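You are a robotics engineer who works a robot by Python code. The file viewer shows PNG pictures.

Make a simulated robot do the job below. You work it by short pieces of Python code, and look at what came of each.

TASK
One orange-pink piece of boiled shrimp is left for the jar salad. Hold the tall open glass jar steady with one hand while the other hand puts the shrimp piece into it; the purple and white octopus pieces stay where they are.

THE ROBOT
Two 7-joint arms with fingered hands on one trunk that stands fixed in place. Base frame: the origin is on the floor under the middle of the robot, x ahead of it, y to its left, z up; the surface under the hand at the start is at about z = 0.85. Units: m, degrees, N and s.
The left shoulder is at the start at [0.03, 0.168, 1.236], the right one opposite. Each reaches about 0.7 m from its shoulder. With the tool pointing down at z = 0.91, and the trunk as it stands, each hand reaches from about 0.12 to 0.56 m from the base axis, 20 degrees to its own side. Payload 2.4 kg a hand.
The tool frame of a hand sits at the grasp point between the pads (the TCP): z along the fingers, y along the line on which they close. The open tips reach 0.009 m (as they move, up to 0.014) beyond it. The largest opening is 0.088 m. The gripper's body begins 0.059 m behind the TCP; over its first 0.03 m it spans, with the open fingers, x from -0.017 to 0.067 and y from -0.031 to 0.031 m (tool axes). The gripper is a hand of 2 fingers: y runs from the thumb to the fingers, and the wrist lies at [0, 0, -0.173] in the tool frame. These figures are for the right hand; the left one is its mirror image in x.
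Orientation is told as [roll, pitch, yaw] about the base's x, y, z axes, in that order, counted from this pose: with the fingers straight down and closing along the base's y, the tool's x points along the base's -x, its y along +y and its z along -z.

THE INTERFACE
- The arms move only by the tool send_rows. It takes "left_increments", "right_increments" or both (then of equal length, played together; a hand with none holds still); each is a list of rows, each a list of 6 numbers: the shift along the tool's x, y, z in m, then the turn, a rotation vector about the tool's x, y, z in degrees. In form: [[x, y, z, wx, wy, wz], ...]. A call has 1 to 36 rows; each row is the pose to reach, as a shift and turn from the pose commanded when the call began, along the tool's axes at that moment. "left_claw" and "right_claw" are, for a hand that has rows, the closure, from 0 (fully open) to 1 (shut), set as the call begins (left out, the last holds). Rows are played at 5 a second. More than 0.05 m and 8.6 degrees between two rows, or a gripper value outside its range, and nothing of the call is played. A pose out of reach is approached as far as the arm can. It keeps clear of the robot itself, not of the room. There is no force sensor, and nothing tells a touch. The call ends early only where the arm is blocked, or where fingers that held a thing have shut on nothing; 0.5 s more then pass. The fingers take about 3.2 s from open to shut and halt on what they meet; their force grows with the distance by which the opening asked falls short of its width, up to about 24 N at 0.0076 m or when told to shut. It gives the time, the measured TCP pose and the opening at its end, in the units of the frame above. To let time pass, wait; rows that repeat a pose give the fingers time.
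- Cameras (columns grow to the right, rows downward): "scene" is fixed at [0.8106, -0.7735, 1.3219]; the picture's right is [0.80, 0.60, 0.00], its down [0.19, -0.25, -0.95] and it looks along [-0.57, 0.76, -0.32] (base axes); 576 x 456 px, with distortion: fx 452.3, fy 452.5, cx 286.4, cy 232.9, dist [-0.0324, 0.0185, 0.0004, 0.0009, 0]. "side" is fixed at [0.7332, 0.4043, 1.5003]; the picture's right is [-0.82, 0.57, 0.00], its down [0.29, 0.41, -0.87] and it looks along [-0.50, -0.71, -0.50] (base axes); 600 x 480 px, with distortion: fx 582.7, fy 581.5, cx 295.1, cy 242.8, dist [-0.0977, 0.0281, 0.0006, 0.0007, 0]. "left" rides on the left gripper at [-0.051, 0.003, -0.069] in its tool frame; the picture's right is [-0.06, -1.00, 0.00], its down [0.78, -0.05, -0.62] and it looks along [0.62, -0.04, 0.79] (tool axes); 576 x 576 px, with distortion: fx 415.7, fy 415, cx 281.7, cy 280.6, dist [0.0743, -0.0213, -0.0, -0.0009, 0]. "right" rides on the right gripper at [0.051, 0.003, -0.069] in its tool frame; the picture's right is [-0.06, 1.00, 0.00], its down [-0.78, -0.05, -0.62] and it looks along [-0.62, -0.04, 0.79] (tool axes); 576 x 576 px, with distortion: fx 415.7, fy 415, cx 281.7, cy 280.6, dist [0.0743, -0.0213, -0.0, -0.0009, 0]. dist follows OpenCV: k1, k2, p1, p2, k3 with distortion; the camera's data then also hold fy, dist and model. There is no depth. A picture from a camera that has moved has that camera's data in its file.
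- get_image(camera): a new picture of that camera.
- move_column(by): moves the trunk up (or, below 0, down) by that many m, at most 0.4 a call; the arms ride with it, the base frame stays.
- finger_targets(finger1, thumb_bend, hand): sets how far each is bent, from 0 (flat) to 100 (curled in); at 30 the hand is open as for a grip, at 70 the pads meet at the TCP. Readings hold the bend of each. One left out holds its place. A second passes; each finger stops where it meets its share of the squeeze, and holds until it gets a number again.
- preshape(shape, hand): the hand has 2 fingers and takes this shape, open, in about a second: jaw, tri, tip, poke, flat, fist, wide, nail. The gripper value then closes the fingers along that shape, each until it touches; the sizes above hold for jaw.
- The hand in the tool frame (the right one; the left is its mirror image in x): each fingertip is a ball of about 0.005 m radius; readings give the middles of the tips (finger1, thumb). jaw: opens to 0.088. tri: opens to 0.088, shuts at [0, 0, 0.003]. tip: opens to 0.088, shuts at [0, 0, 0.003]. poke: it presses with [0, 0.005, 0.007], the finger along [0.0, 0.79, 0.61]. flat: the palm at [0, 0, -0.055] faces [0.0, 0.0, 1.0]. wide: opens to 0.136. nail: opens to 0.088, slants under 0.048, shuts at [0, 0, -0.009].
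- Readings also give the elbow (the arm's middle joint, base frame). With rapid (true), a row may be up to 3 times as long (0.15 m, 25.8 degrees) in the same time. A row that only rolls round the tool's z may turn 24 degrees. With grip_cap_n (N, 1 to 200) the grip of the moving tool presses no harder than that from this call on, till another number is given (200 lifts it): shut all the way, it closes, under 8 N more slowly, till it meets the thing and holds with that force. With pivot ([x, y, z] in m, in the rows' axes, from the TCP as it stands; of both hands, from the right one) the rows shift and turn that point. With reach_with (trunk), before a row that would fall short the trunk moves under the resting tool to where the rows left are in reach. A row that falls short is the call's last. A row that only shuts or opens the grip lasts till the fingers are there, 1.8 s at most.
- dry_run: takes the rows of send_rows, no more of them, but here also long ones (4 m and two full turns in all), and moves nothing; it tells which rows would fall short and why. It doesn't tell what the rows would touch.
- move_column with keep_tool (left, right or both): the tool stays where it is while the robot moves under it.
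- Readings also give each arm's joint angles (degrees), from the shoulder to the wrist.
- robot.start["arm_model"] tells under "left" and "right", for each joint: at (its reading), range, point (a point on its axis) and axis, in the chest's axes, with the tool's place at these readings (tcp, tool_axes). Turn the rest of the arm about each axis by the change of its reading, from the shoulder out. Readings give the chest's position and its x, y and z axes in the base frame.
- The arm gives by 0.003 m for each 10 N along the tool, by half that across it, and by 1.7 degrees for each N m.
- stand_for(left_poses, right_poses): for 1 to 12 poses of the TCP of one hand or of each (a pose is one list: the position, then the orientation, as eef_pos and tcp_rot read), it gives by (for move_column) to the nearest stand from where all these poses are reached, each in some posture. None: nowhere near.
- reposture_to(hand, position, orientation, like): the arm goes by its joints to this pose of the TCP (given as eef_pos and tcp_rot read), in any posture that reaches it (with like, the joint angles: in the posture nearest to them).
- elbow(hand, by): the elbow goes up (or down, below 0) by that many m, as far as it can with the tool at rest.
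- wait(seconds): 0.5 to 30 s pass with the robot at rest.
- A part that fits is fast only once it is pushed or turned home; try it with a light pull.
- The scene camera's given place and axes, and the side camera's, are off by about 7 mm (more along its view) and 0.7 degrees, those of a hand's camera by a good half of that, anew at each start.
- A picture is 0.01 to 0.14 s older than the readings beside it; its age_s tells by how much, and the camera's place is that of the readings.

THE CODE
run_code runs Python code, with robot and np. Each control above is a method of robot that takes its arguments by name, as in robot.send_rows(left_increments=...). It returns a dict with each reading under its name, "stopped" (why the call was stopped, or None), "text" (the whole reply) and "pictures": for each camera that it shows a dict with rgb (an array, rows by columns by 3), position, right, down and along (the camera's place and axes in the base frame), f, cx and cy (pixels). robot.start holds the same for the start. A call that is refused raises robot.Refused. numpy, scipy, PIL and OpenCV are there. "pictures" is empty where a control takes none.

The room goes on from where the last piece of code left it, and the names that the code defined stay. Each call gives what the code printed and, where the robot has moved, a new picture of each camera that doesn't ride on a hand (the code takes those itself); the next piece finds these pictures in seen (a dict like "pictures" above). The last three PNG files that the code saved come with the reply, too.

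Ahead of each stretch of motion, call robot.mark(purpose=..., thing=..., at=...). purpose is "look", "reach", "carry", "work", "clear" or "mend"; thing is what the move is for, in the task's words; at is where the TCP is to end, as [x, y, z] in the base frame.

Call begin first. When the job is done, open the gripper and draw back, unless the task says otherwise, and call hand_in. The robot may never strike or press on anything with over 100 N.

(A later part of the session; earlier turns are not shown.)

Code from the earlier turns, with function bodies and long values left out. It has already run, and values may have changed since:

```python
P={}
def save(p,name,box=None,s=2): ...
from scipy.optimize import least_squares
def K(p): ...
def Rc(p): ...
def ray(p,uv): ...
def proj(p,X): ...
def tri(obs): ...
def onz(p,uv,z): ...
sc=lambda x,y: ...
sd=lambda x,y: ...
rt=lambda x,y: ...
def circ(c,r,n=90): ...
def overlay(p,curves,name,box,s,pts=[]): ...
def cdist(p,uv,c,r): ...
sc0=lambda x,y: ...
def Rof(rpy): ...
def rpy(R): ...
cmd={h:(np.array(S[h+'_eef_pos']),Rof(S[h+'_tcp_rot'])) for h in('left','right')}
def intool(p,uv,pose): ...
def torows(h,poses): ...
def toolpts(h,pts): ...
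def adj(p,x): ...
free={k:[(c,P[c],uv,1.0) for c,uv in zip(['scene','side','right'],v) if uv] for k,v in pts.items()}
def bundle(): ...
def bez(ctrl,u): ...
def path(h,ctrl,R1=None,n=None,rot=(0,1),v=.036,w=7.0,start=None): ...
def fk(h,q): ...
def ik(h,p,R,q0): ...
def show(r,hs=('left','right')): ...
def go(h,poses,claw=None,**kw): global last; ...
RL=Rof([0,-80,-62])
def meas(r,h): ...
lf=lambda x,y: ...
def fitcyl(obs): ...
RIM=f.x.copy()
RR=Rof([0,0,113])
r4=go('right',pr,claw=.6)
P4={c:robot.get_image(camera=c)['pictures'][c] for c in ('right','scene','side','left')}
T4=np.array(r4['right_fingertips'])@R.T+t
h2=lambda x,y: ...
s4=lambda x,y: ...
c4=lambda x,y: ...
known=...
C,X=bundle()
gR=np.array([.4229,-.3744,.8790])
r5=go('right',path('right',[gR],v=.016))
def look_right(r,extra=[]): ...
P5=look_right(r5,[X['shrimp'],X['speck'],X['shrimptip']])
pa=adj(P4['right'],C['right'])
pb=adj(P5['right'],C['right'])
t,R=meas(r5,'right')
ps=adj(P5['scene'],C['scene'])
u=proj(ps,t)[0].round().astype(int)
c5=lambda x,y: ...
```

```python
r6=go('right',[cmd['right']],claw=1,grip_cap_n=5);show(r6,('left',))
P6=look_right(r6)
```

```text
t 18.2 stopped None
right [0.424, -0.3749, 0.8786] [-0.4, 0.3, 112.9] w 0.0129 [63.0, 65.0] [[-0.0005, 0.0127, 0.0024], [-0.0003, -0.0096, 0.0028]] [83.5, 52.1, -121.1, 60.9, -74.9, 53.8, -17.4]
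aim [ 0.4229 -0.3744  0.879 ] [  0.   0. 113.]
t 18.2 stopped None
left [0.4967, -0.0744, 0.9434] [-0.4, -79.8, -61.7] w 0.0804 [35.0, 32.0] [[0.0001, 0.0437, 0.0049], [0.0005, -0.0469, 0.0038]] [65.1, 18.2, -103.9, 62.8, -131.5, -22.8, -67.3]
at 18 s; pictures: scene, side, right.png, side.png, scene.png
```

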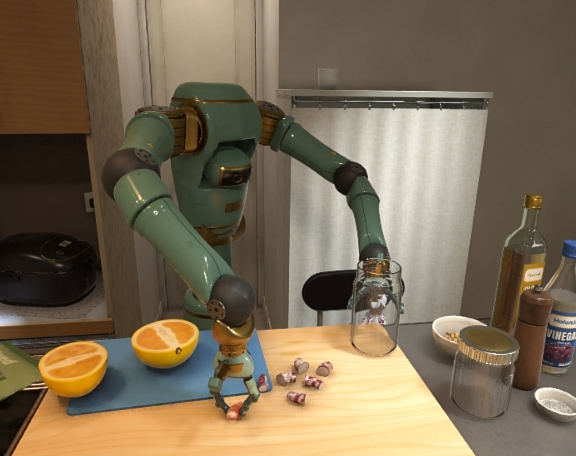

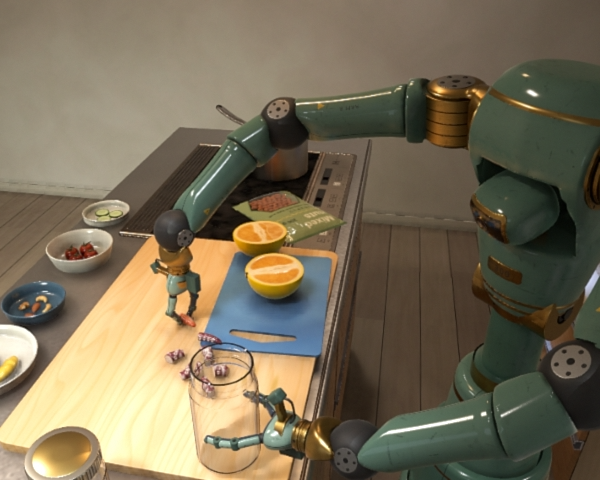

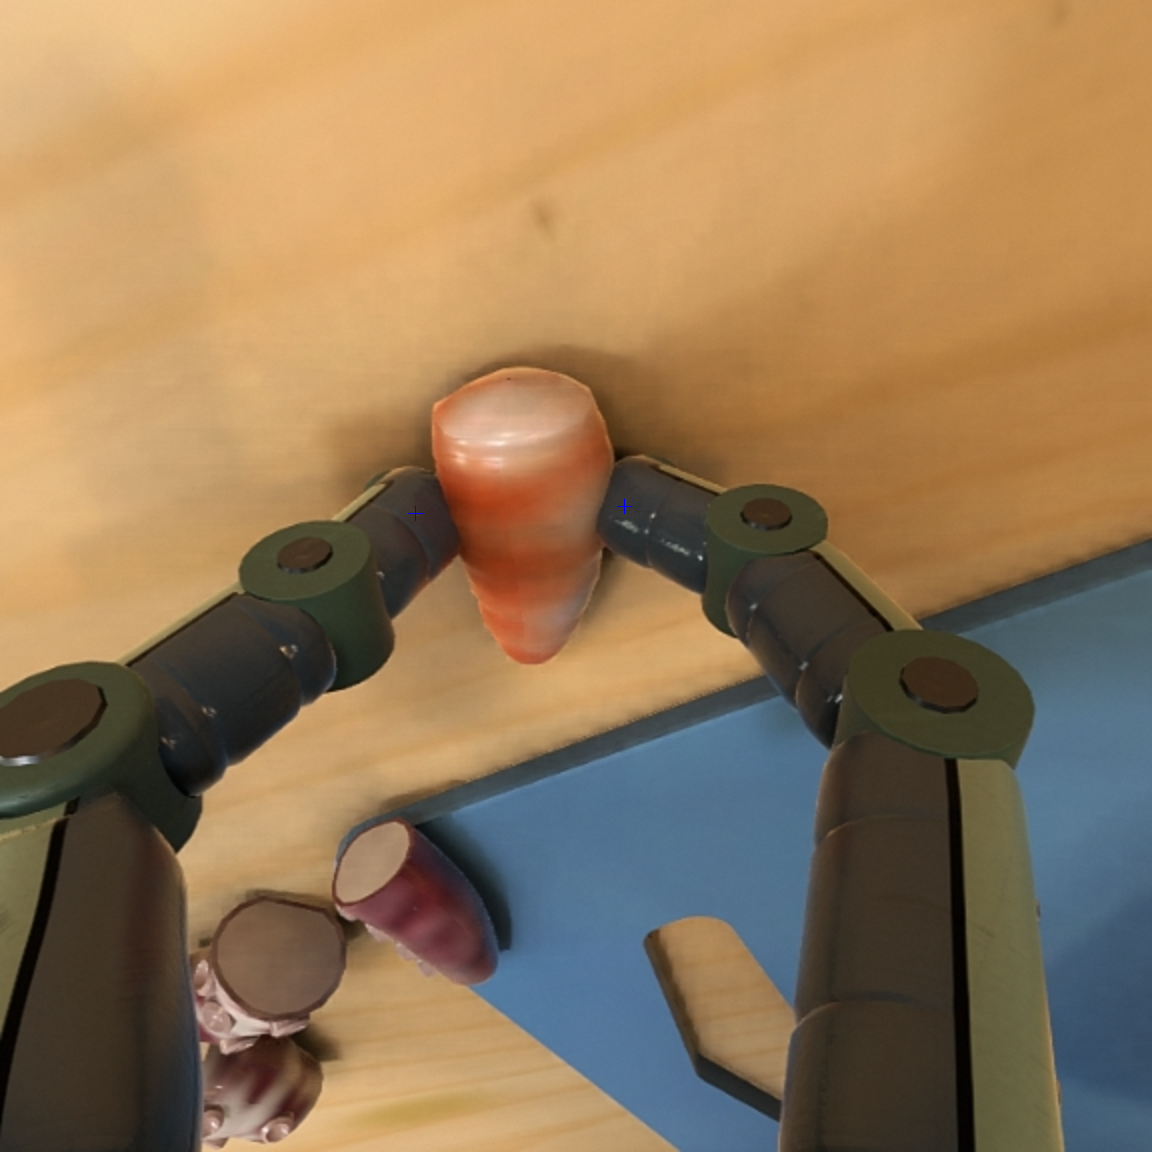

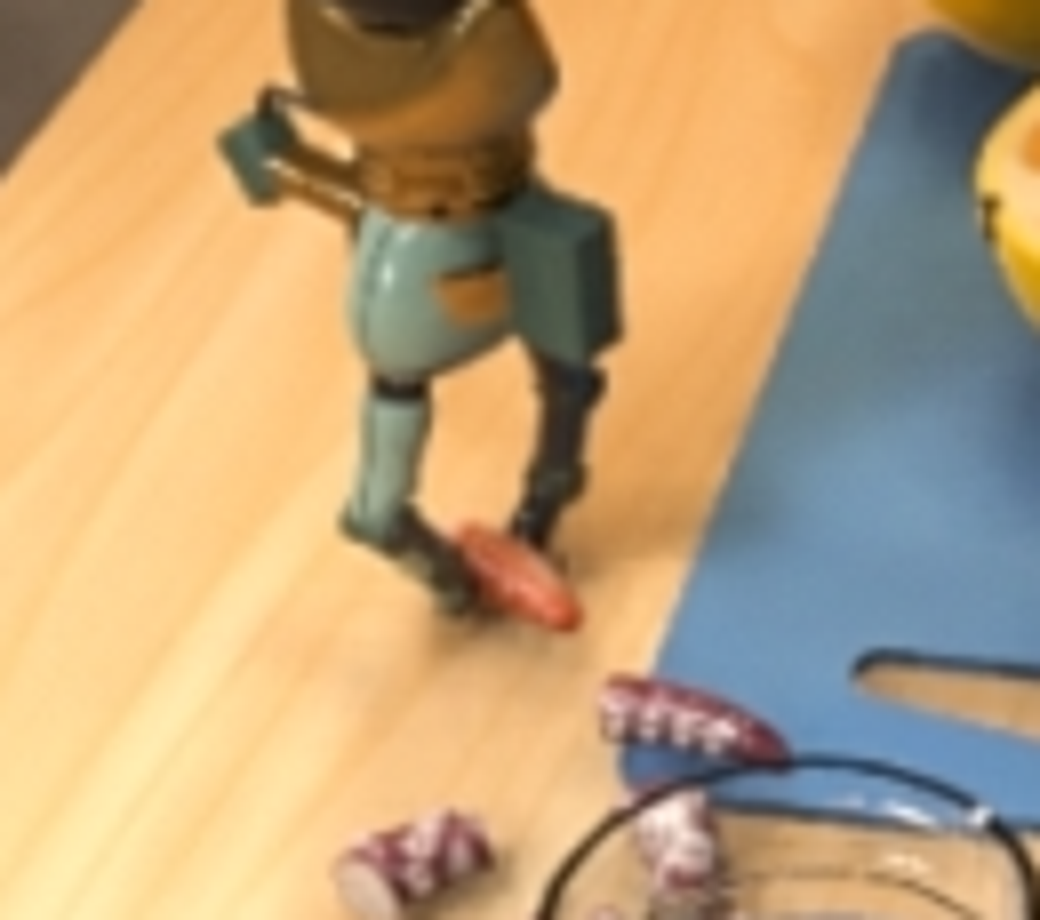

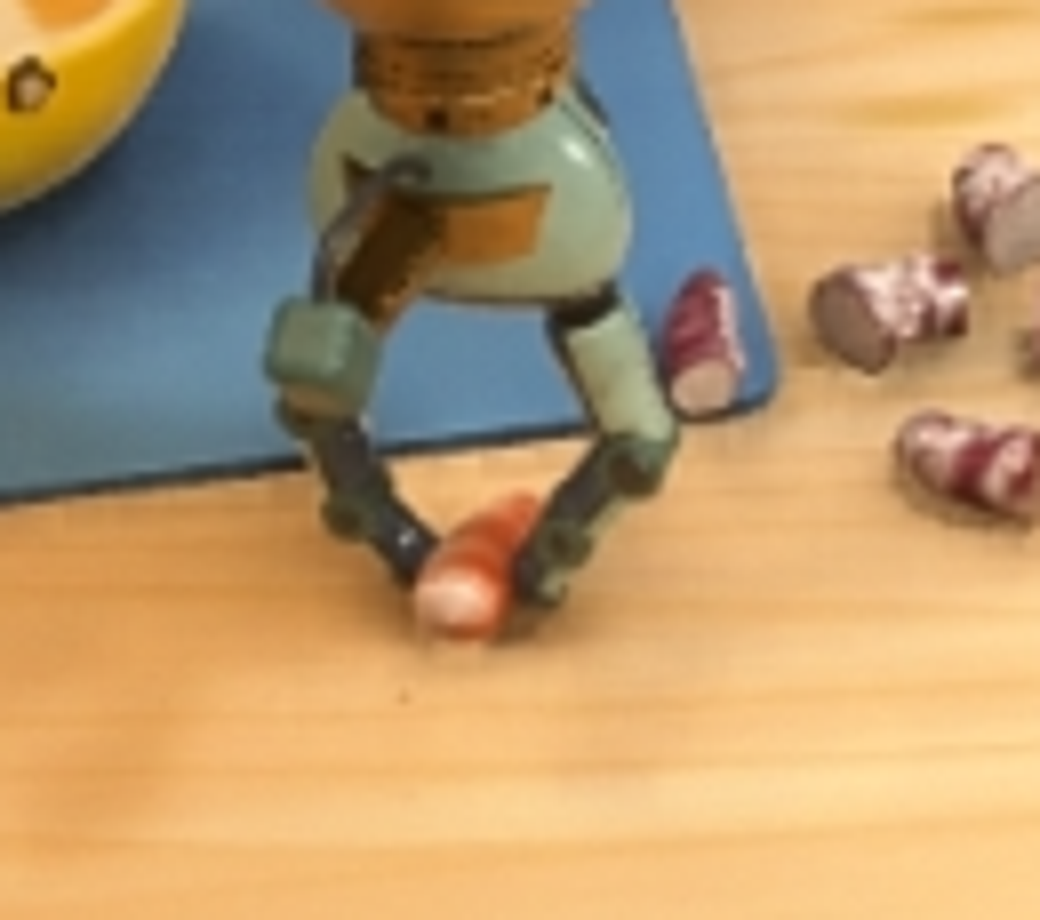

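```python
MOUTH=np.array([.4992,-.0826])
top=np.r_[MOUTH+RR[:2,0]*.003,1.058]
p0=cmd['right'][0]
pc=path('right',[p0+[0,0,.13],p0+[0,0,.22],np.r_[top[:2]-[.01,.04],1.115],top],v=.032)
for p,_ in pc: print(p.round(3),round(np.linalg.norm(p[:2]-MOUTH),3))
d=robot.dry_run(right_increments=torows('right',pc+[(top-[0,0,.05],RR)]))['text'];print(d)
assert d.startswith('every')
robot.mark(purpose='carry',thing='shrimp piece',at=[float(top[0]),float(top[1]),1.018])
r7=go('right',pc);show(r7,('left',))
P7=look_right(r7)
overlay(adj(P7['right'],C['right']),[circ(RIM[:3],RIM[3])],'right.png',(0,0,576,576),2)
```

```text
[ 0.423 -0.374  0.889] 0.302
[ 0.423 -0.374  0.903] 0.302
[ 0.423 -0.374  0.921] 0.301
[ 0.423 -0.372  0.943] 0.3
[ 0.424 -0.369  0.967] 0.296
[ 0.426 -0.361  0.993] 0.288
[ 0.43  -0.348  1.019] 0.274
[ 0.435 -0.328  1.041] 0.254
[ 0.442 -0.304  1.059] 0.228
[ 0.449 -0.276  1.072] 0.2
[ 0.457 -0.247  1.081] 0.17
[ 0.465 -0.218  1.086] 0.14
[ 0.473 -0.19   1.088] 0.111
[ 0.48  -0.164  1.087] 0.083
[ 0.486 -0.14   1.084] 0.059
[ 0.491 -0.12   1.079] 0.038
[ 0.496 -0.103  1.072] 0.021
[ 0.499 -0.092  1.065] 0.009
[ 0.5   -0.085  1.058] 0.003
every row is in reach
right fingertips at the last pose, as now bent (base frame): [[0.49, -0.09, 1.004], [0.511, -0.081, 1.004]]
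t 23.1 stopped None
right [0.5025, -0.0859, 1.0596] [-0.4, 0.3, 112.9] w 0.012 [63.0, 66.0] [[0.0004, 0.013, 0.005], [0.0004, -0.0108, 0.003]] [104.0, 17.7, -113.6, 62.7, -71.1, 77.6, 17.8]
aim [ 0.5004 -0.0854  1.058 ] [  0.   0. 113.]
t 23.1 stopped None
left [0.4968, -0.0739, 0.9425] [-0.4, -79.9, -61.6] w 0.0777 [36.0, 34.0] [[0.0001, 0.0437, 0.0049], [0.0005, -0.0469, 0.0038]] [65.1, 18.3, -103.7, 63.2, -131.5, -22.4, -67.6]
at 23 s; pictures: scene, side, side.png, scene.png, right.png
```

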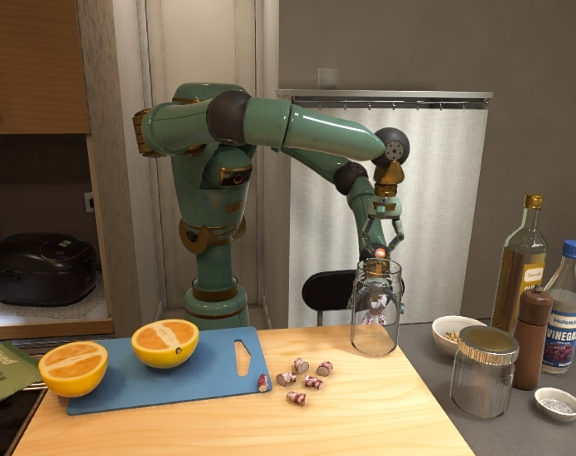

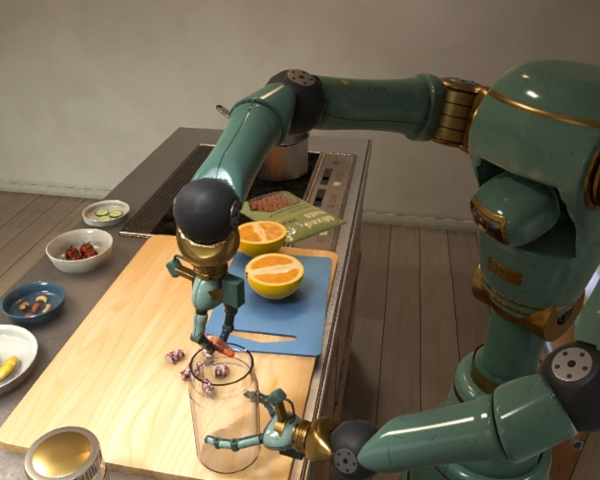

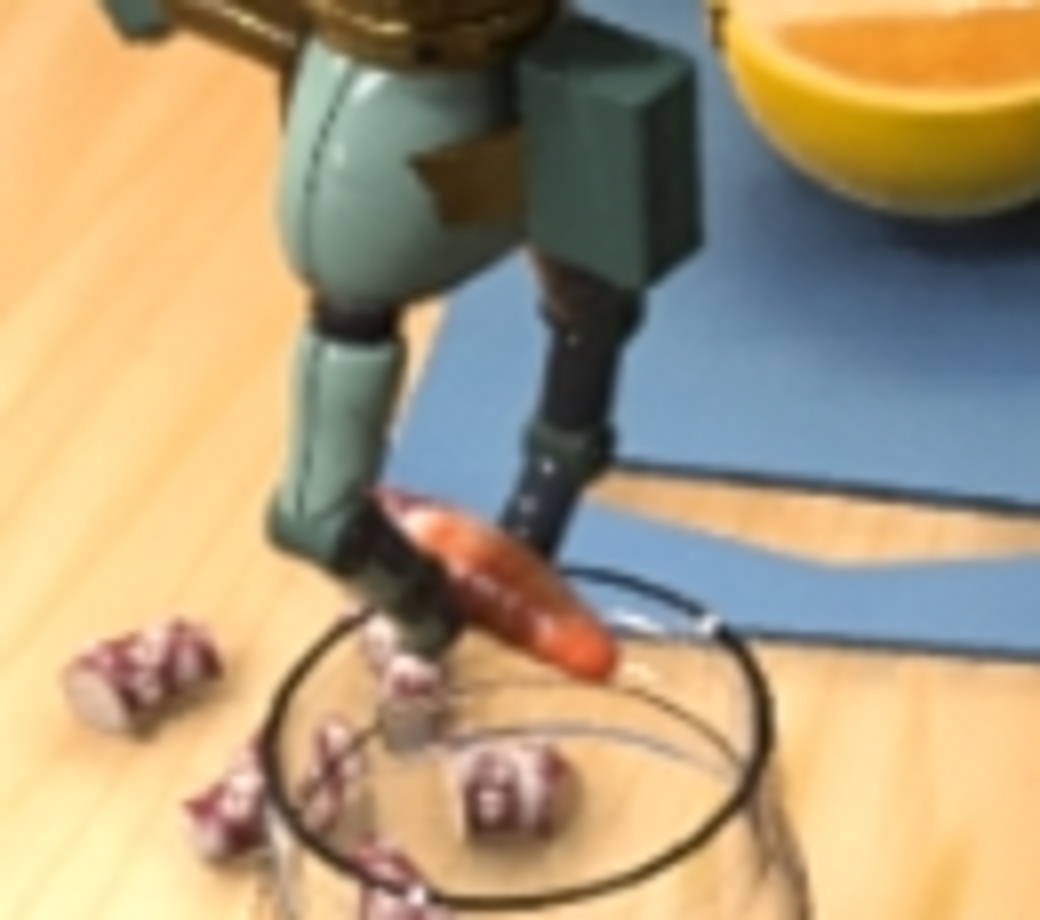

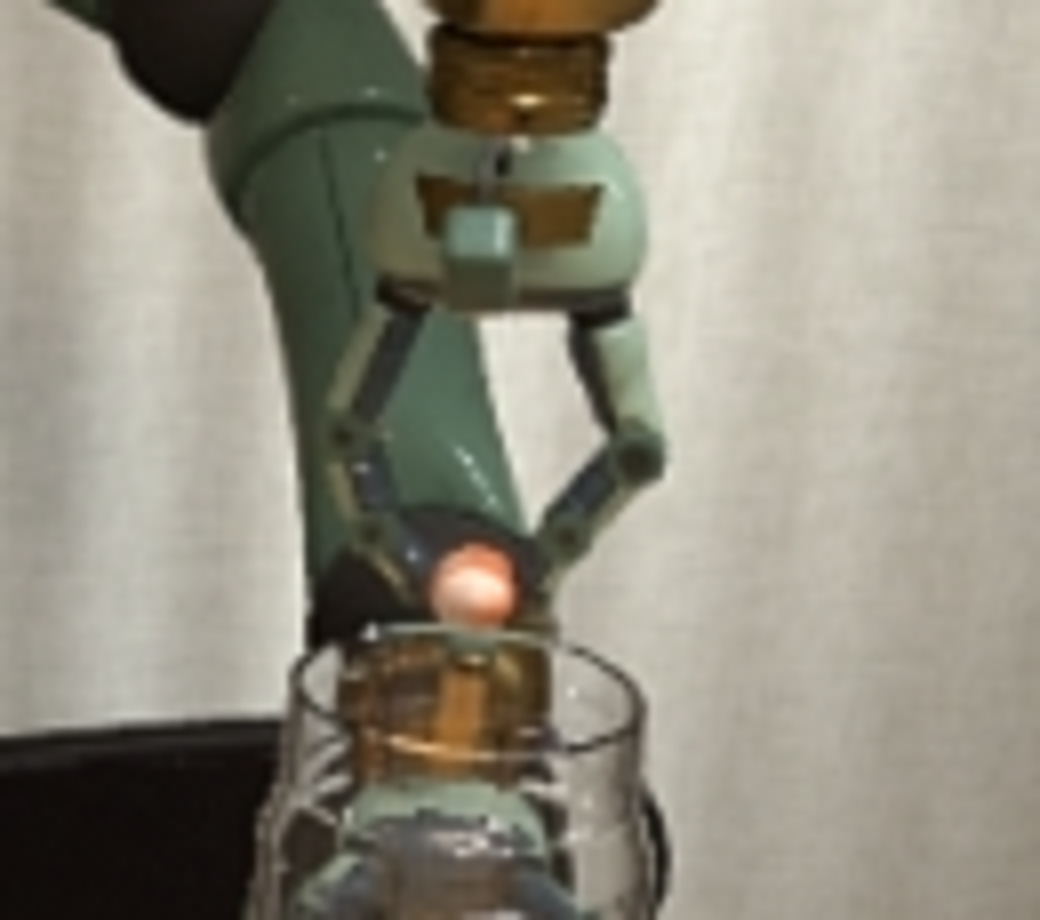

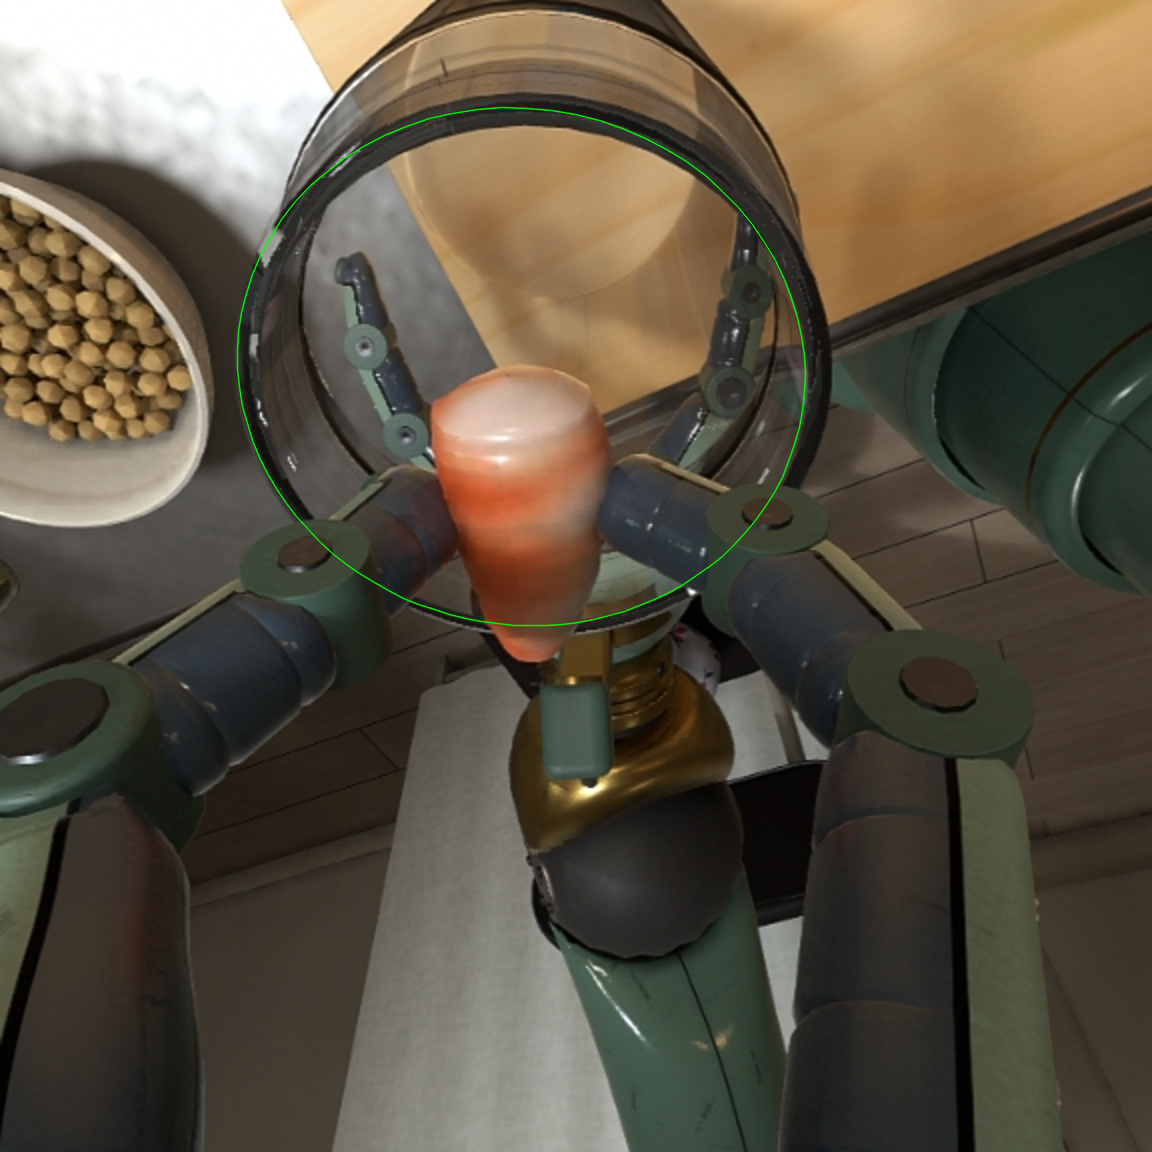

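```python
pr_=adj(P7['right'],C['right']);t,R=meas(r7,'right')
ro=[h2(*q) for q in [(256,360),(270,245),(345,160),(450,113),(540,106),(650,133),(740,200),(800,290),(818,370),(795,470),(290,505),(430,608),(620,613)]]
g=least_squares(lambda x:[cdist(pr_,uv,x[:3],x[3])/2 for uv in ro]+[(x[2]-1.028)/.001],[*RIM],diff_step=3e-4);print(g.x,g.fun.round(1),R.T@(g.x[:3]-t))
ps=adj(P7['scene'],C['scene']);u=proj(ps,t)[0].round().astype(int)
c7=lambda x,y:(u[0]-60+x/8-.5,u[1]-70+y/8-.5)
for n,q in [('f knuckle out',(324,433)),('f j3 out',(350,535)),('th knuckle out',(667,457)),('th j3 out',(590,545)),('rimL',(296,675)),('rimR',(641,708))]: print(n,intool(ps,c7(*q),(t,R)).round(4))
save(P7['left'],'left.png',s=1.5)
```

```text
[ 0.49849389 -0.08323313  1.02805635  0.03738131] [2.5 1.  0.7 0.2 0.  0.2 0.9 0.3 0.7 0.1 1.1 0.5 0.4 0.1] [-0.00418066  0.00287262  0.0315029 ]
f knuckle out [ 0.      0.0359 -0.0259]
f j3 out [ 0.      0.0292 -0.0033]
th knuckle out [ 0.     -0.0355 -0.0261]
th j3 out [ 0.     -0.0212 -0.0053]
rimL [0.     0.0391 0.0299]
rimR [ 0.     -0.0346  0.0306]
at 23 s; pictures: left.png
```

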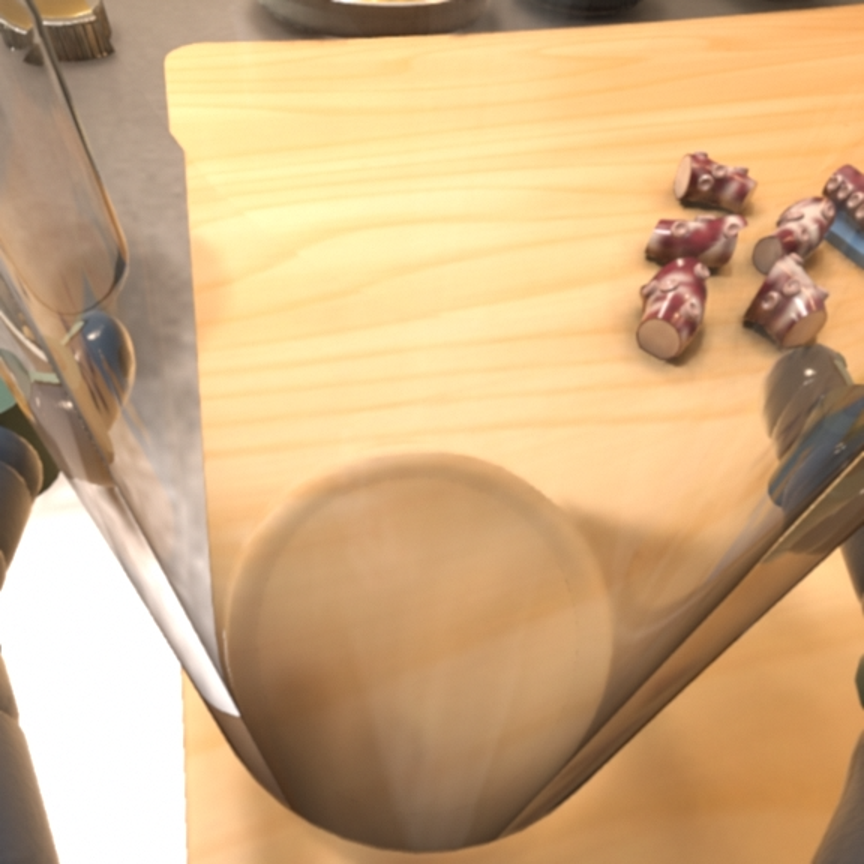

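```python
cmd['right']=(np.array(r7['right_eef_pos']),RR)
rel=cmd['right'][0]+RR@[-.002,0,.040]
robot.mark(purpose='carry',thing='shrimp piece',at=[float(v) for v in rel])
r8=go('right',path('right',[rel],v=.013))
t,R=meas(r8,'right');off=R.T@(g.x[:3]-t);print('rim in tool',off.round(4))
P8=look_right(r8)
if r8['stopped'] is None and abs(off[1]-.0028)<.002 and abs(off[0])<.006 and -.012<off[2]<-.004 and r8['right_width']>.008:
    r9=go('right',[cmd['right']],claw=.72);show(r9,('left',))
    P9=look_right(r9)
    save(P9['left'],'left.png',s=1.5)
```

```text
t 24.4 stopped None
right [0.4999, -0.084, 1.018] [-0.4, 0.3, 112.9] w 0.012 [63.0, 66.0] [[0.0004, 0.013, 0.005], [0.0004, -0.0108, 0.003]] [99.5, 17.1, -114.9, 62.6, -73.4, 73.1, 18.7]
aim [ 0.5017 -0.0841  1.0196] [  0.   0. 113.]
rim in tool [-0.0012  0.0009 -0.0101]
t 25.3 stopped None
right [0.5002, -0.0836, 1.018] [-0.4, 0.3, 112.9] w 0.0228 [58.0, 59.0] [[-0.0005, 0.0182, 0.0035], [0.0001, -0.0183, 0.0045]] [99.4, 17.0, -114.8, 62.3, -73.4, 73.2, 18.6]
aim [ 0.5017 -0.0841  1.0196] [  0.   0. 113.]
t 25.3 stopped None
left [0.4967, -0.0739, 0.9425] [-0.4, -79.9, -61.6] w 0.0782 [36.0, 34.0] [[0.0001, 0.0437, 0.0049], [0.0005, -0.0469, 0.0038]] [65.1, 18.3, -103.6, 63.2, -131.5, -22.4, -67.6]
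at 25 s; pictures: scene, side, side.png, scene.png, left.png
```

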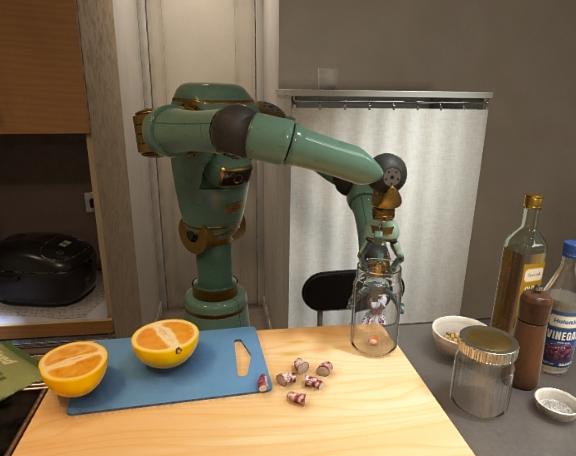

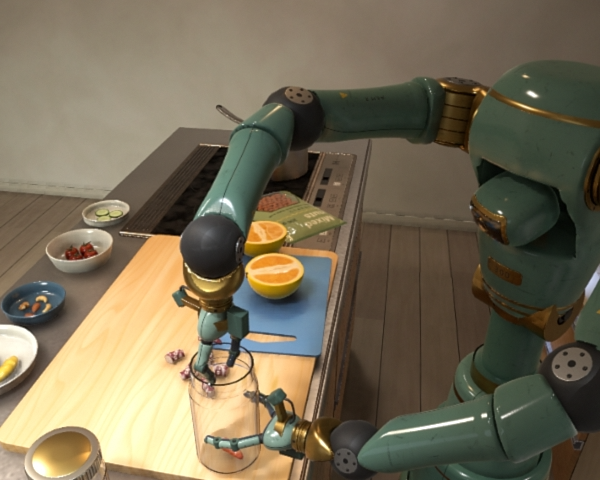

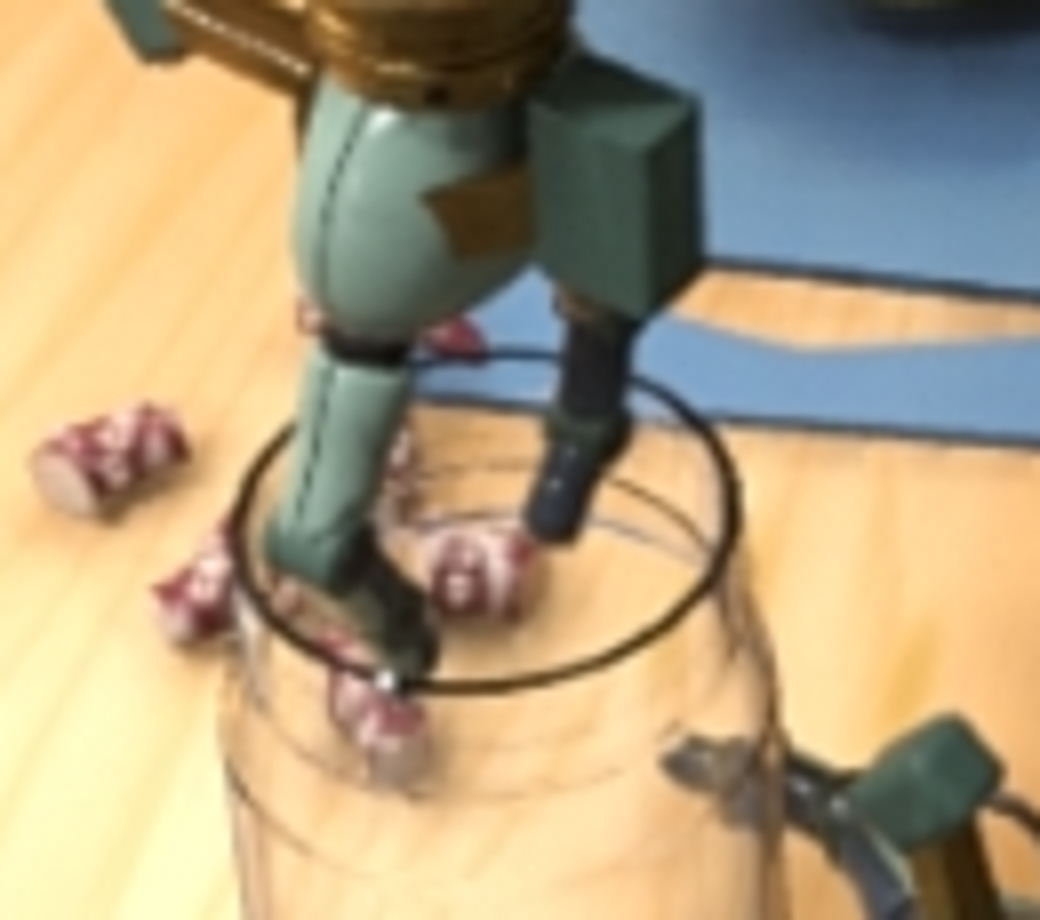

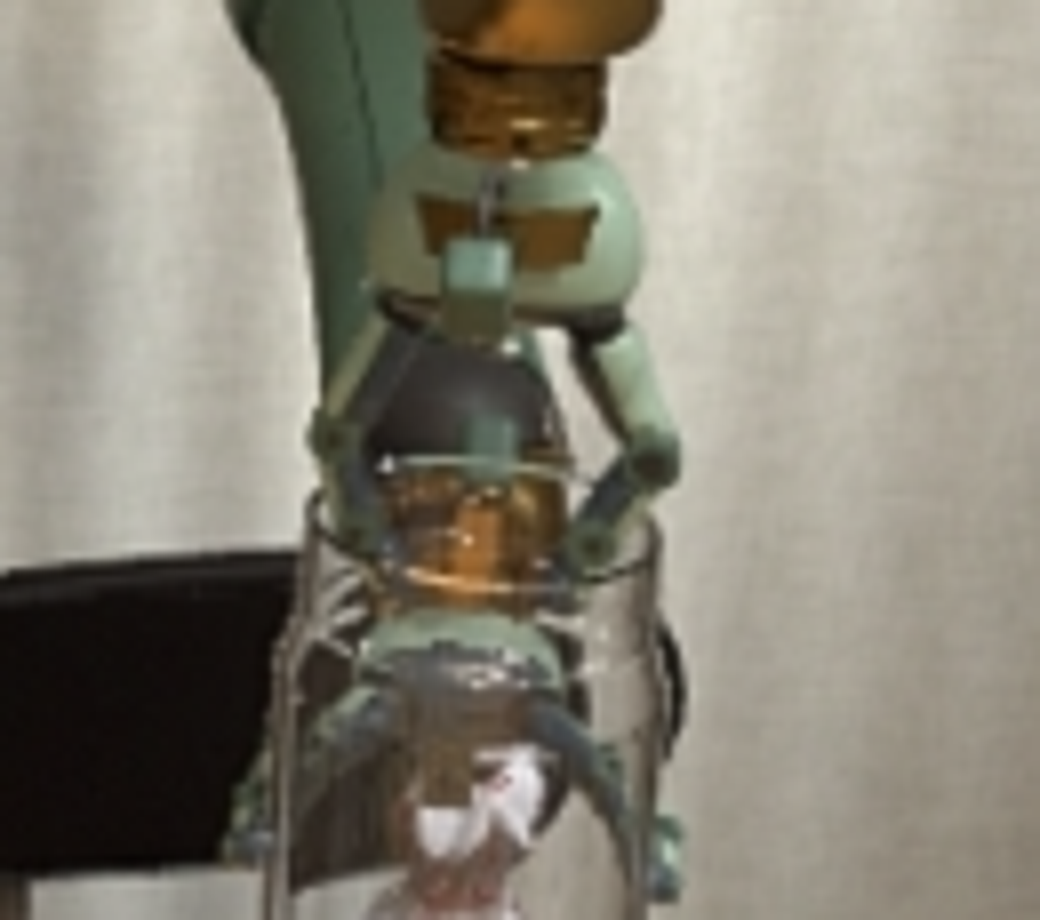

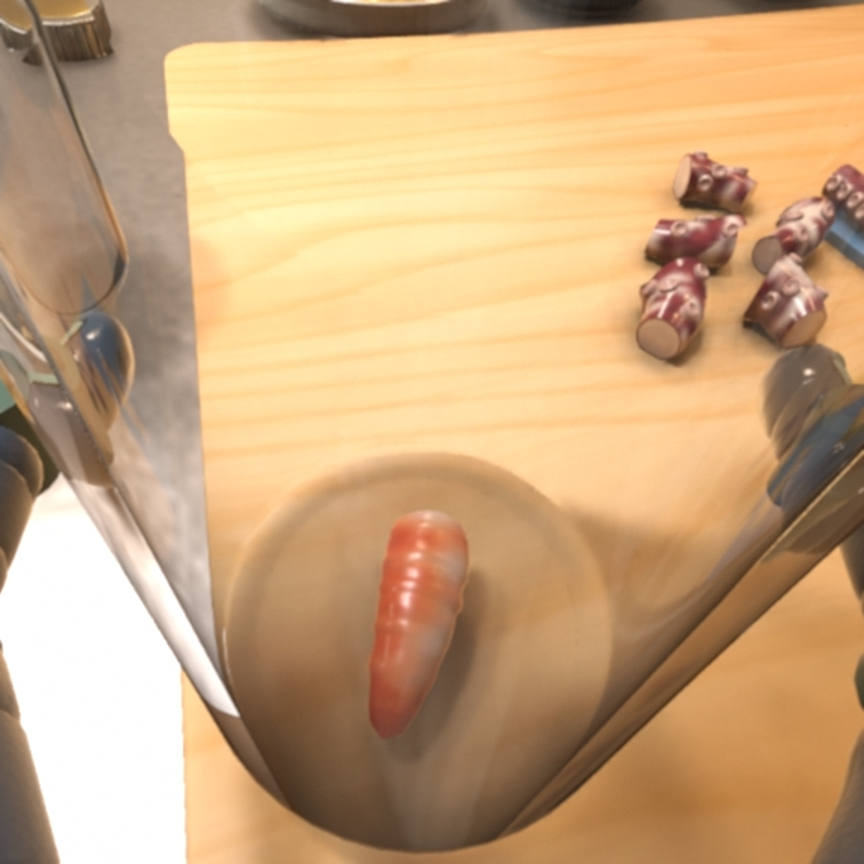

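```python
p0=cmd['right'][0]
up=p0+[-.004,-.012,.075]
endR=np.array([.41,-.29,1.15])
endL=cmd['left'][0]-.135*RL[:,2]+[0,0,.03]
robot.mark(purpose='clear',thing='shrimp piece',at=[float(v) for v in up])
r10=go('right',path('right',[p0+[0,0,.05],up],v=.022));show(r10,('left',))
assert r10['stopped'] is None
pl=[cmd['left']]*4+path('left',[cmd['left'][0]-.09*RL[:,2],endL],n=8)
pr=path('right',[up+[-.01,-.04,.05],endR],n=len(pl))
a=dict(left_increments=torows('left',pl),right_increments=torows('right',pr))
d=robot.dry_run(**a)['text'];print(d);assert d.startswith('every')
robot.mark(purpose='clear',thing='tall open glass jar',at=[float(v) for v in endL])
r11=robot.send_rows(**a,left_claw=0,right_claw=0);cmd['left']=pl[-1];cmd['right']=pr[-1];show(r11)
PE={c:robot.get_image(camera=c)['pictures'][c] for c in ('scene','side','left')}
cs=[circ(RIM[:3],RIM[3])]
save(PE['scene'],'scene.png',(200,240,440,440),5)
save(PE['side'],'side.png',(140,290,340,480),6)
save(PE['left'],'left.png',s=1.5)
```

```text
t 26.7 stopped None
right [0.4958, -0.097, 1.0919] [-0.4, 0.3, 113.0] w 0.0233 [58.0, 59.0] [[-0.0005, 0.0182, 0.0035], [0.0005, -0.0187, 0.0037]] [107.7, 20.6, -111.9, 66.0, -70.6, 81.2, 18.2]
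aim [ 0.4977 -0.0961  1.0946] [  0.   0. 113.]
t 26.7 stopped None
left [0.4967, -0.0739, 0.9425] [-0.4, -79.9, -61.6] w 0.0782 [36.0, 34.0] [[0.0001, 0.0437, 0.0049], [0.0005, -0.0469, 0.0038]] [65.1, 18.3, -103.7, 63.2, -131.5, -22.4, -67.5]
every row is in reach
left fingertips at the last pose, as now bent (base frame): [[0.473, 0.059, 0.994], [0.393, 0.018, 0.994]]
right fingertips at the last pose, as now bent (base frame): [[0.392, -0.296, 1.144], [0.426, -0.281, 1.144]]
t 30.0 stopped None
left [0.4335, 0.0426, 0.9926] [-0.5, -79.9, -61.6] w 0.1361 [0.0, 0.0] [[0.0004, 0.073, -0.0139], [0.0004, -0.0731, -0.0138]] [68.7, 49.7, -103.4, 97.8, -132.3, -19.1, -71.6]
right [0.4098, -0.2911, 1.1482] [-0.4, 0.3, 112.9] w 0.088 [30.0, 30.0] [[0.0, 0.0497, 0.0039], [-0.0006, -0.049, 0.0033]] [123.5, 59.1, -115.0, 91.4, -75.0, 91.6, 6.2]
at 30 s; pictures: scene, side, scene.png, side.png, left.png
```

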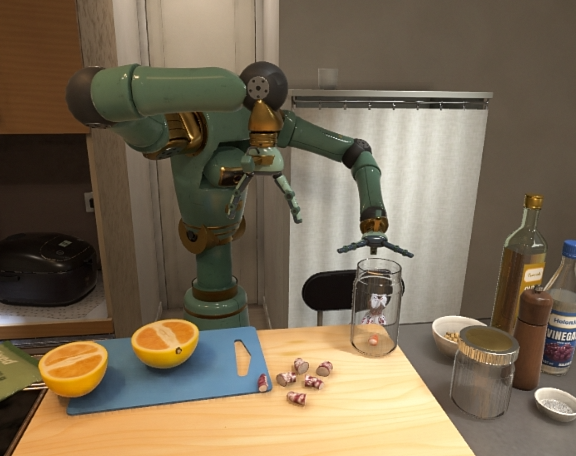

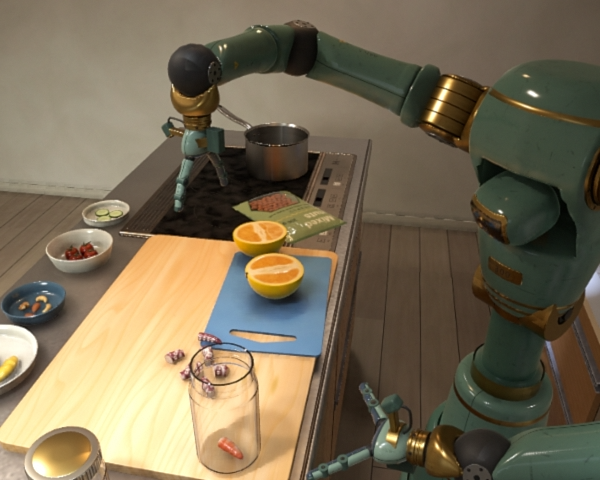

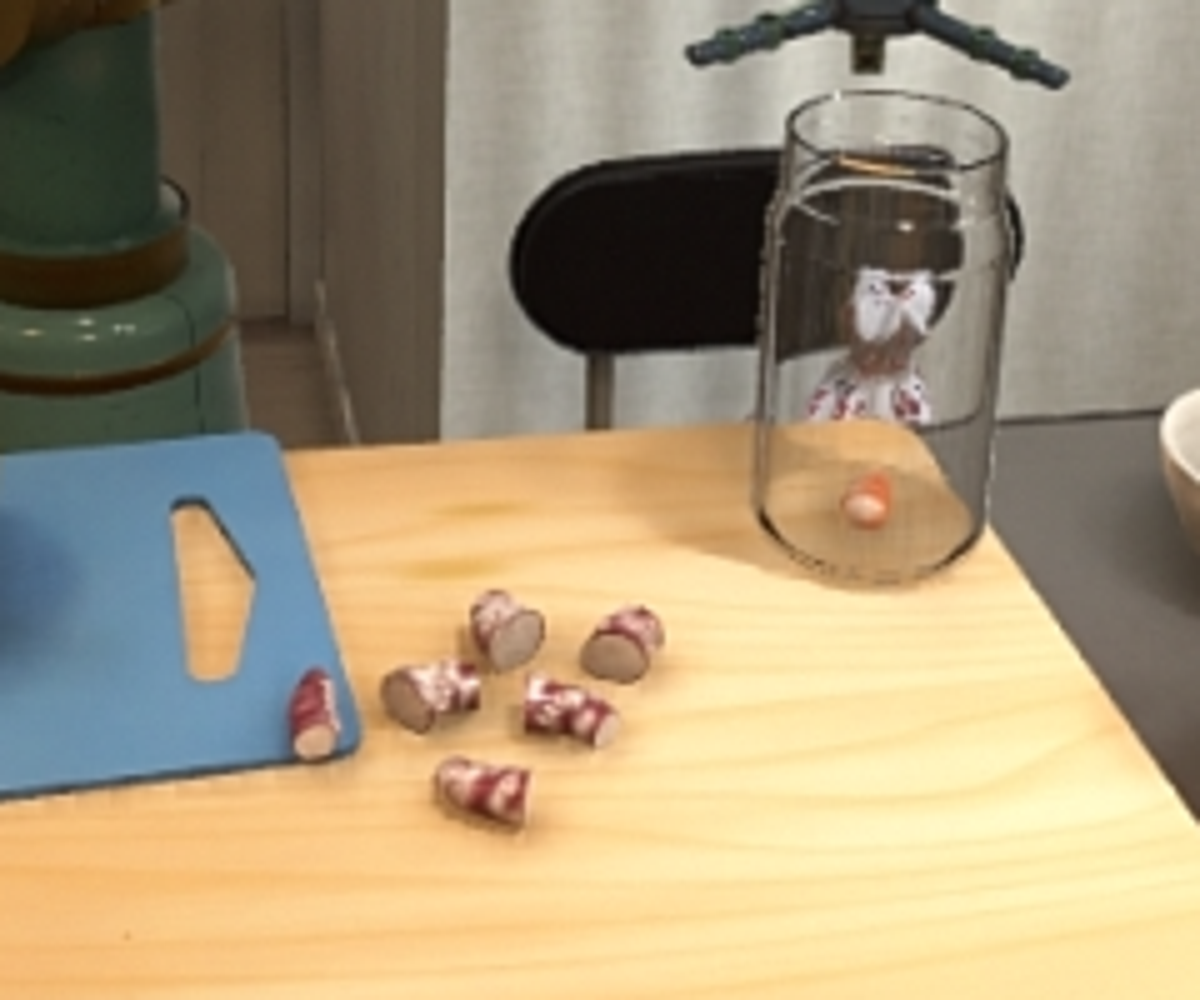

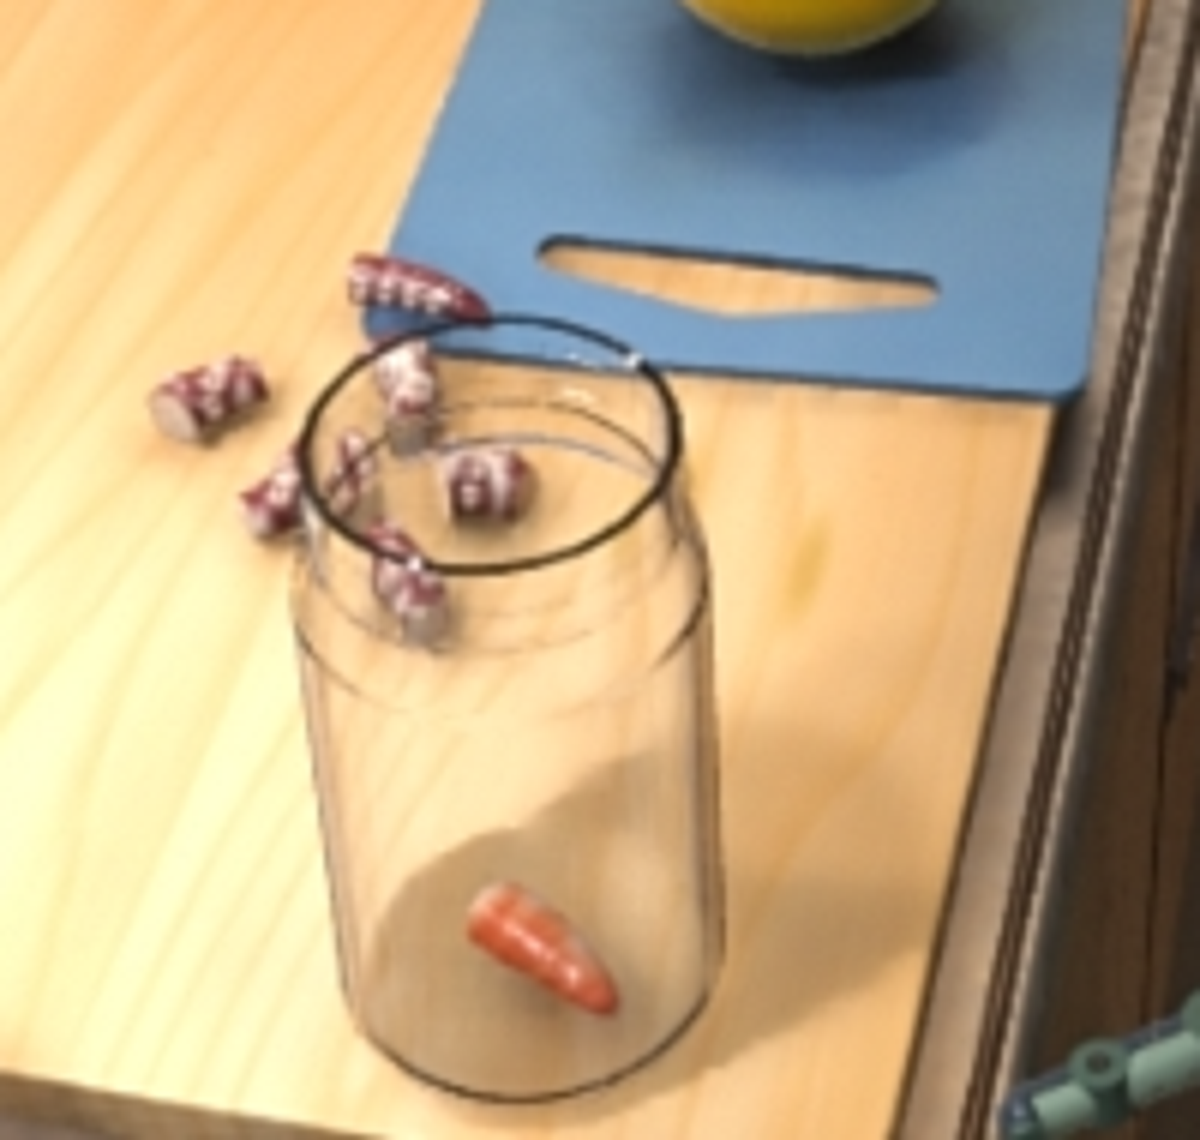

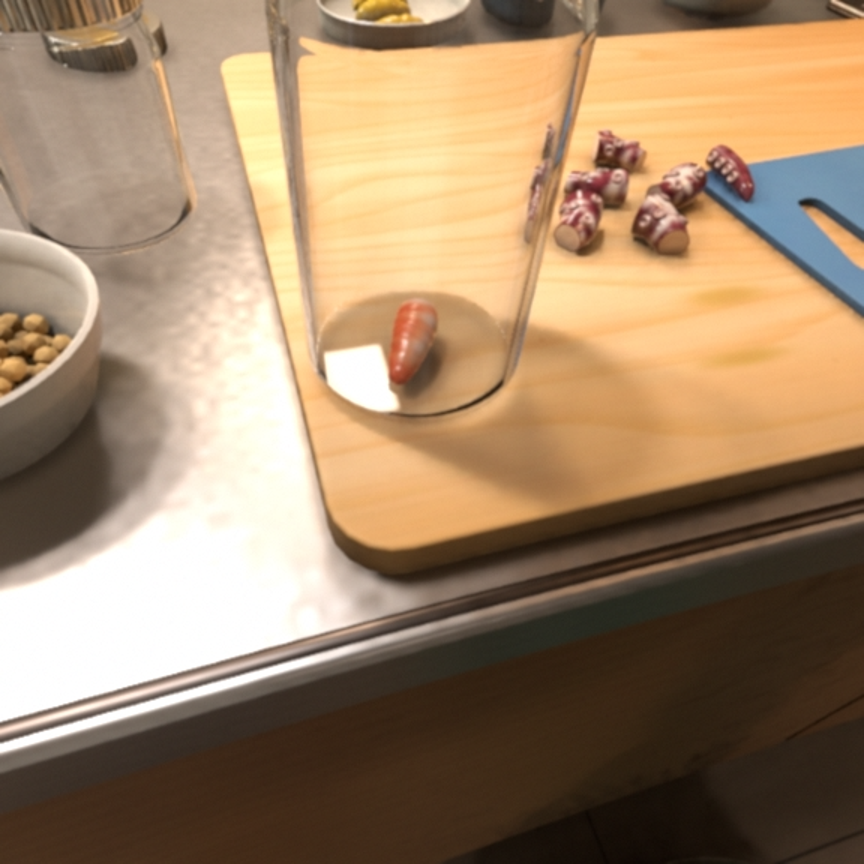

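Request:
hand_in()

```text
Handed in.
```

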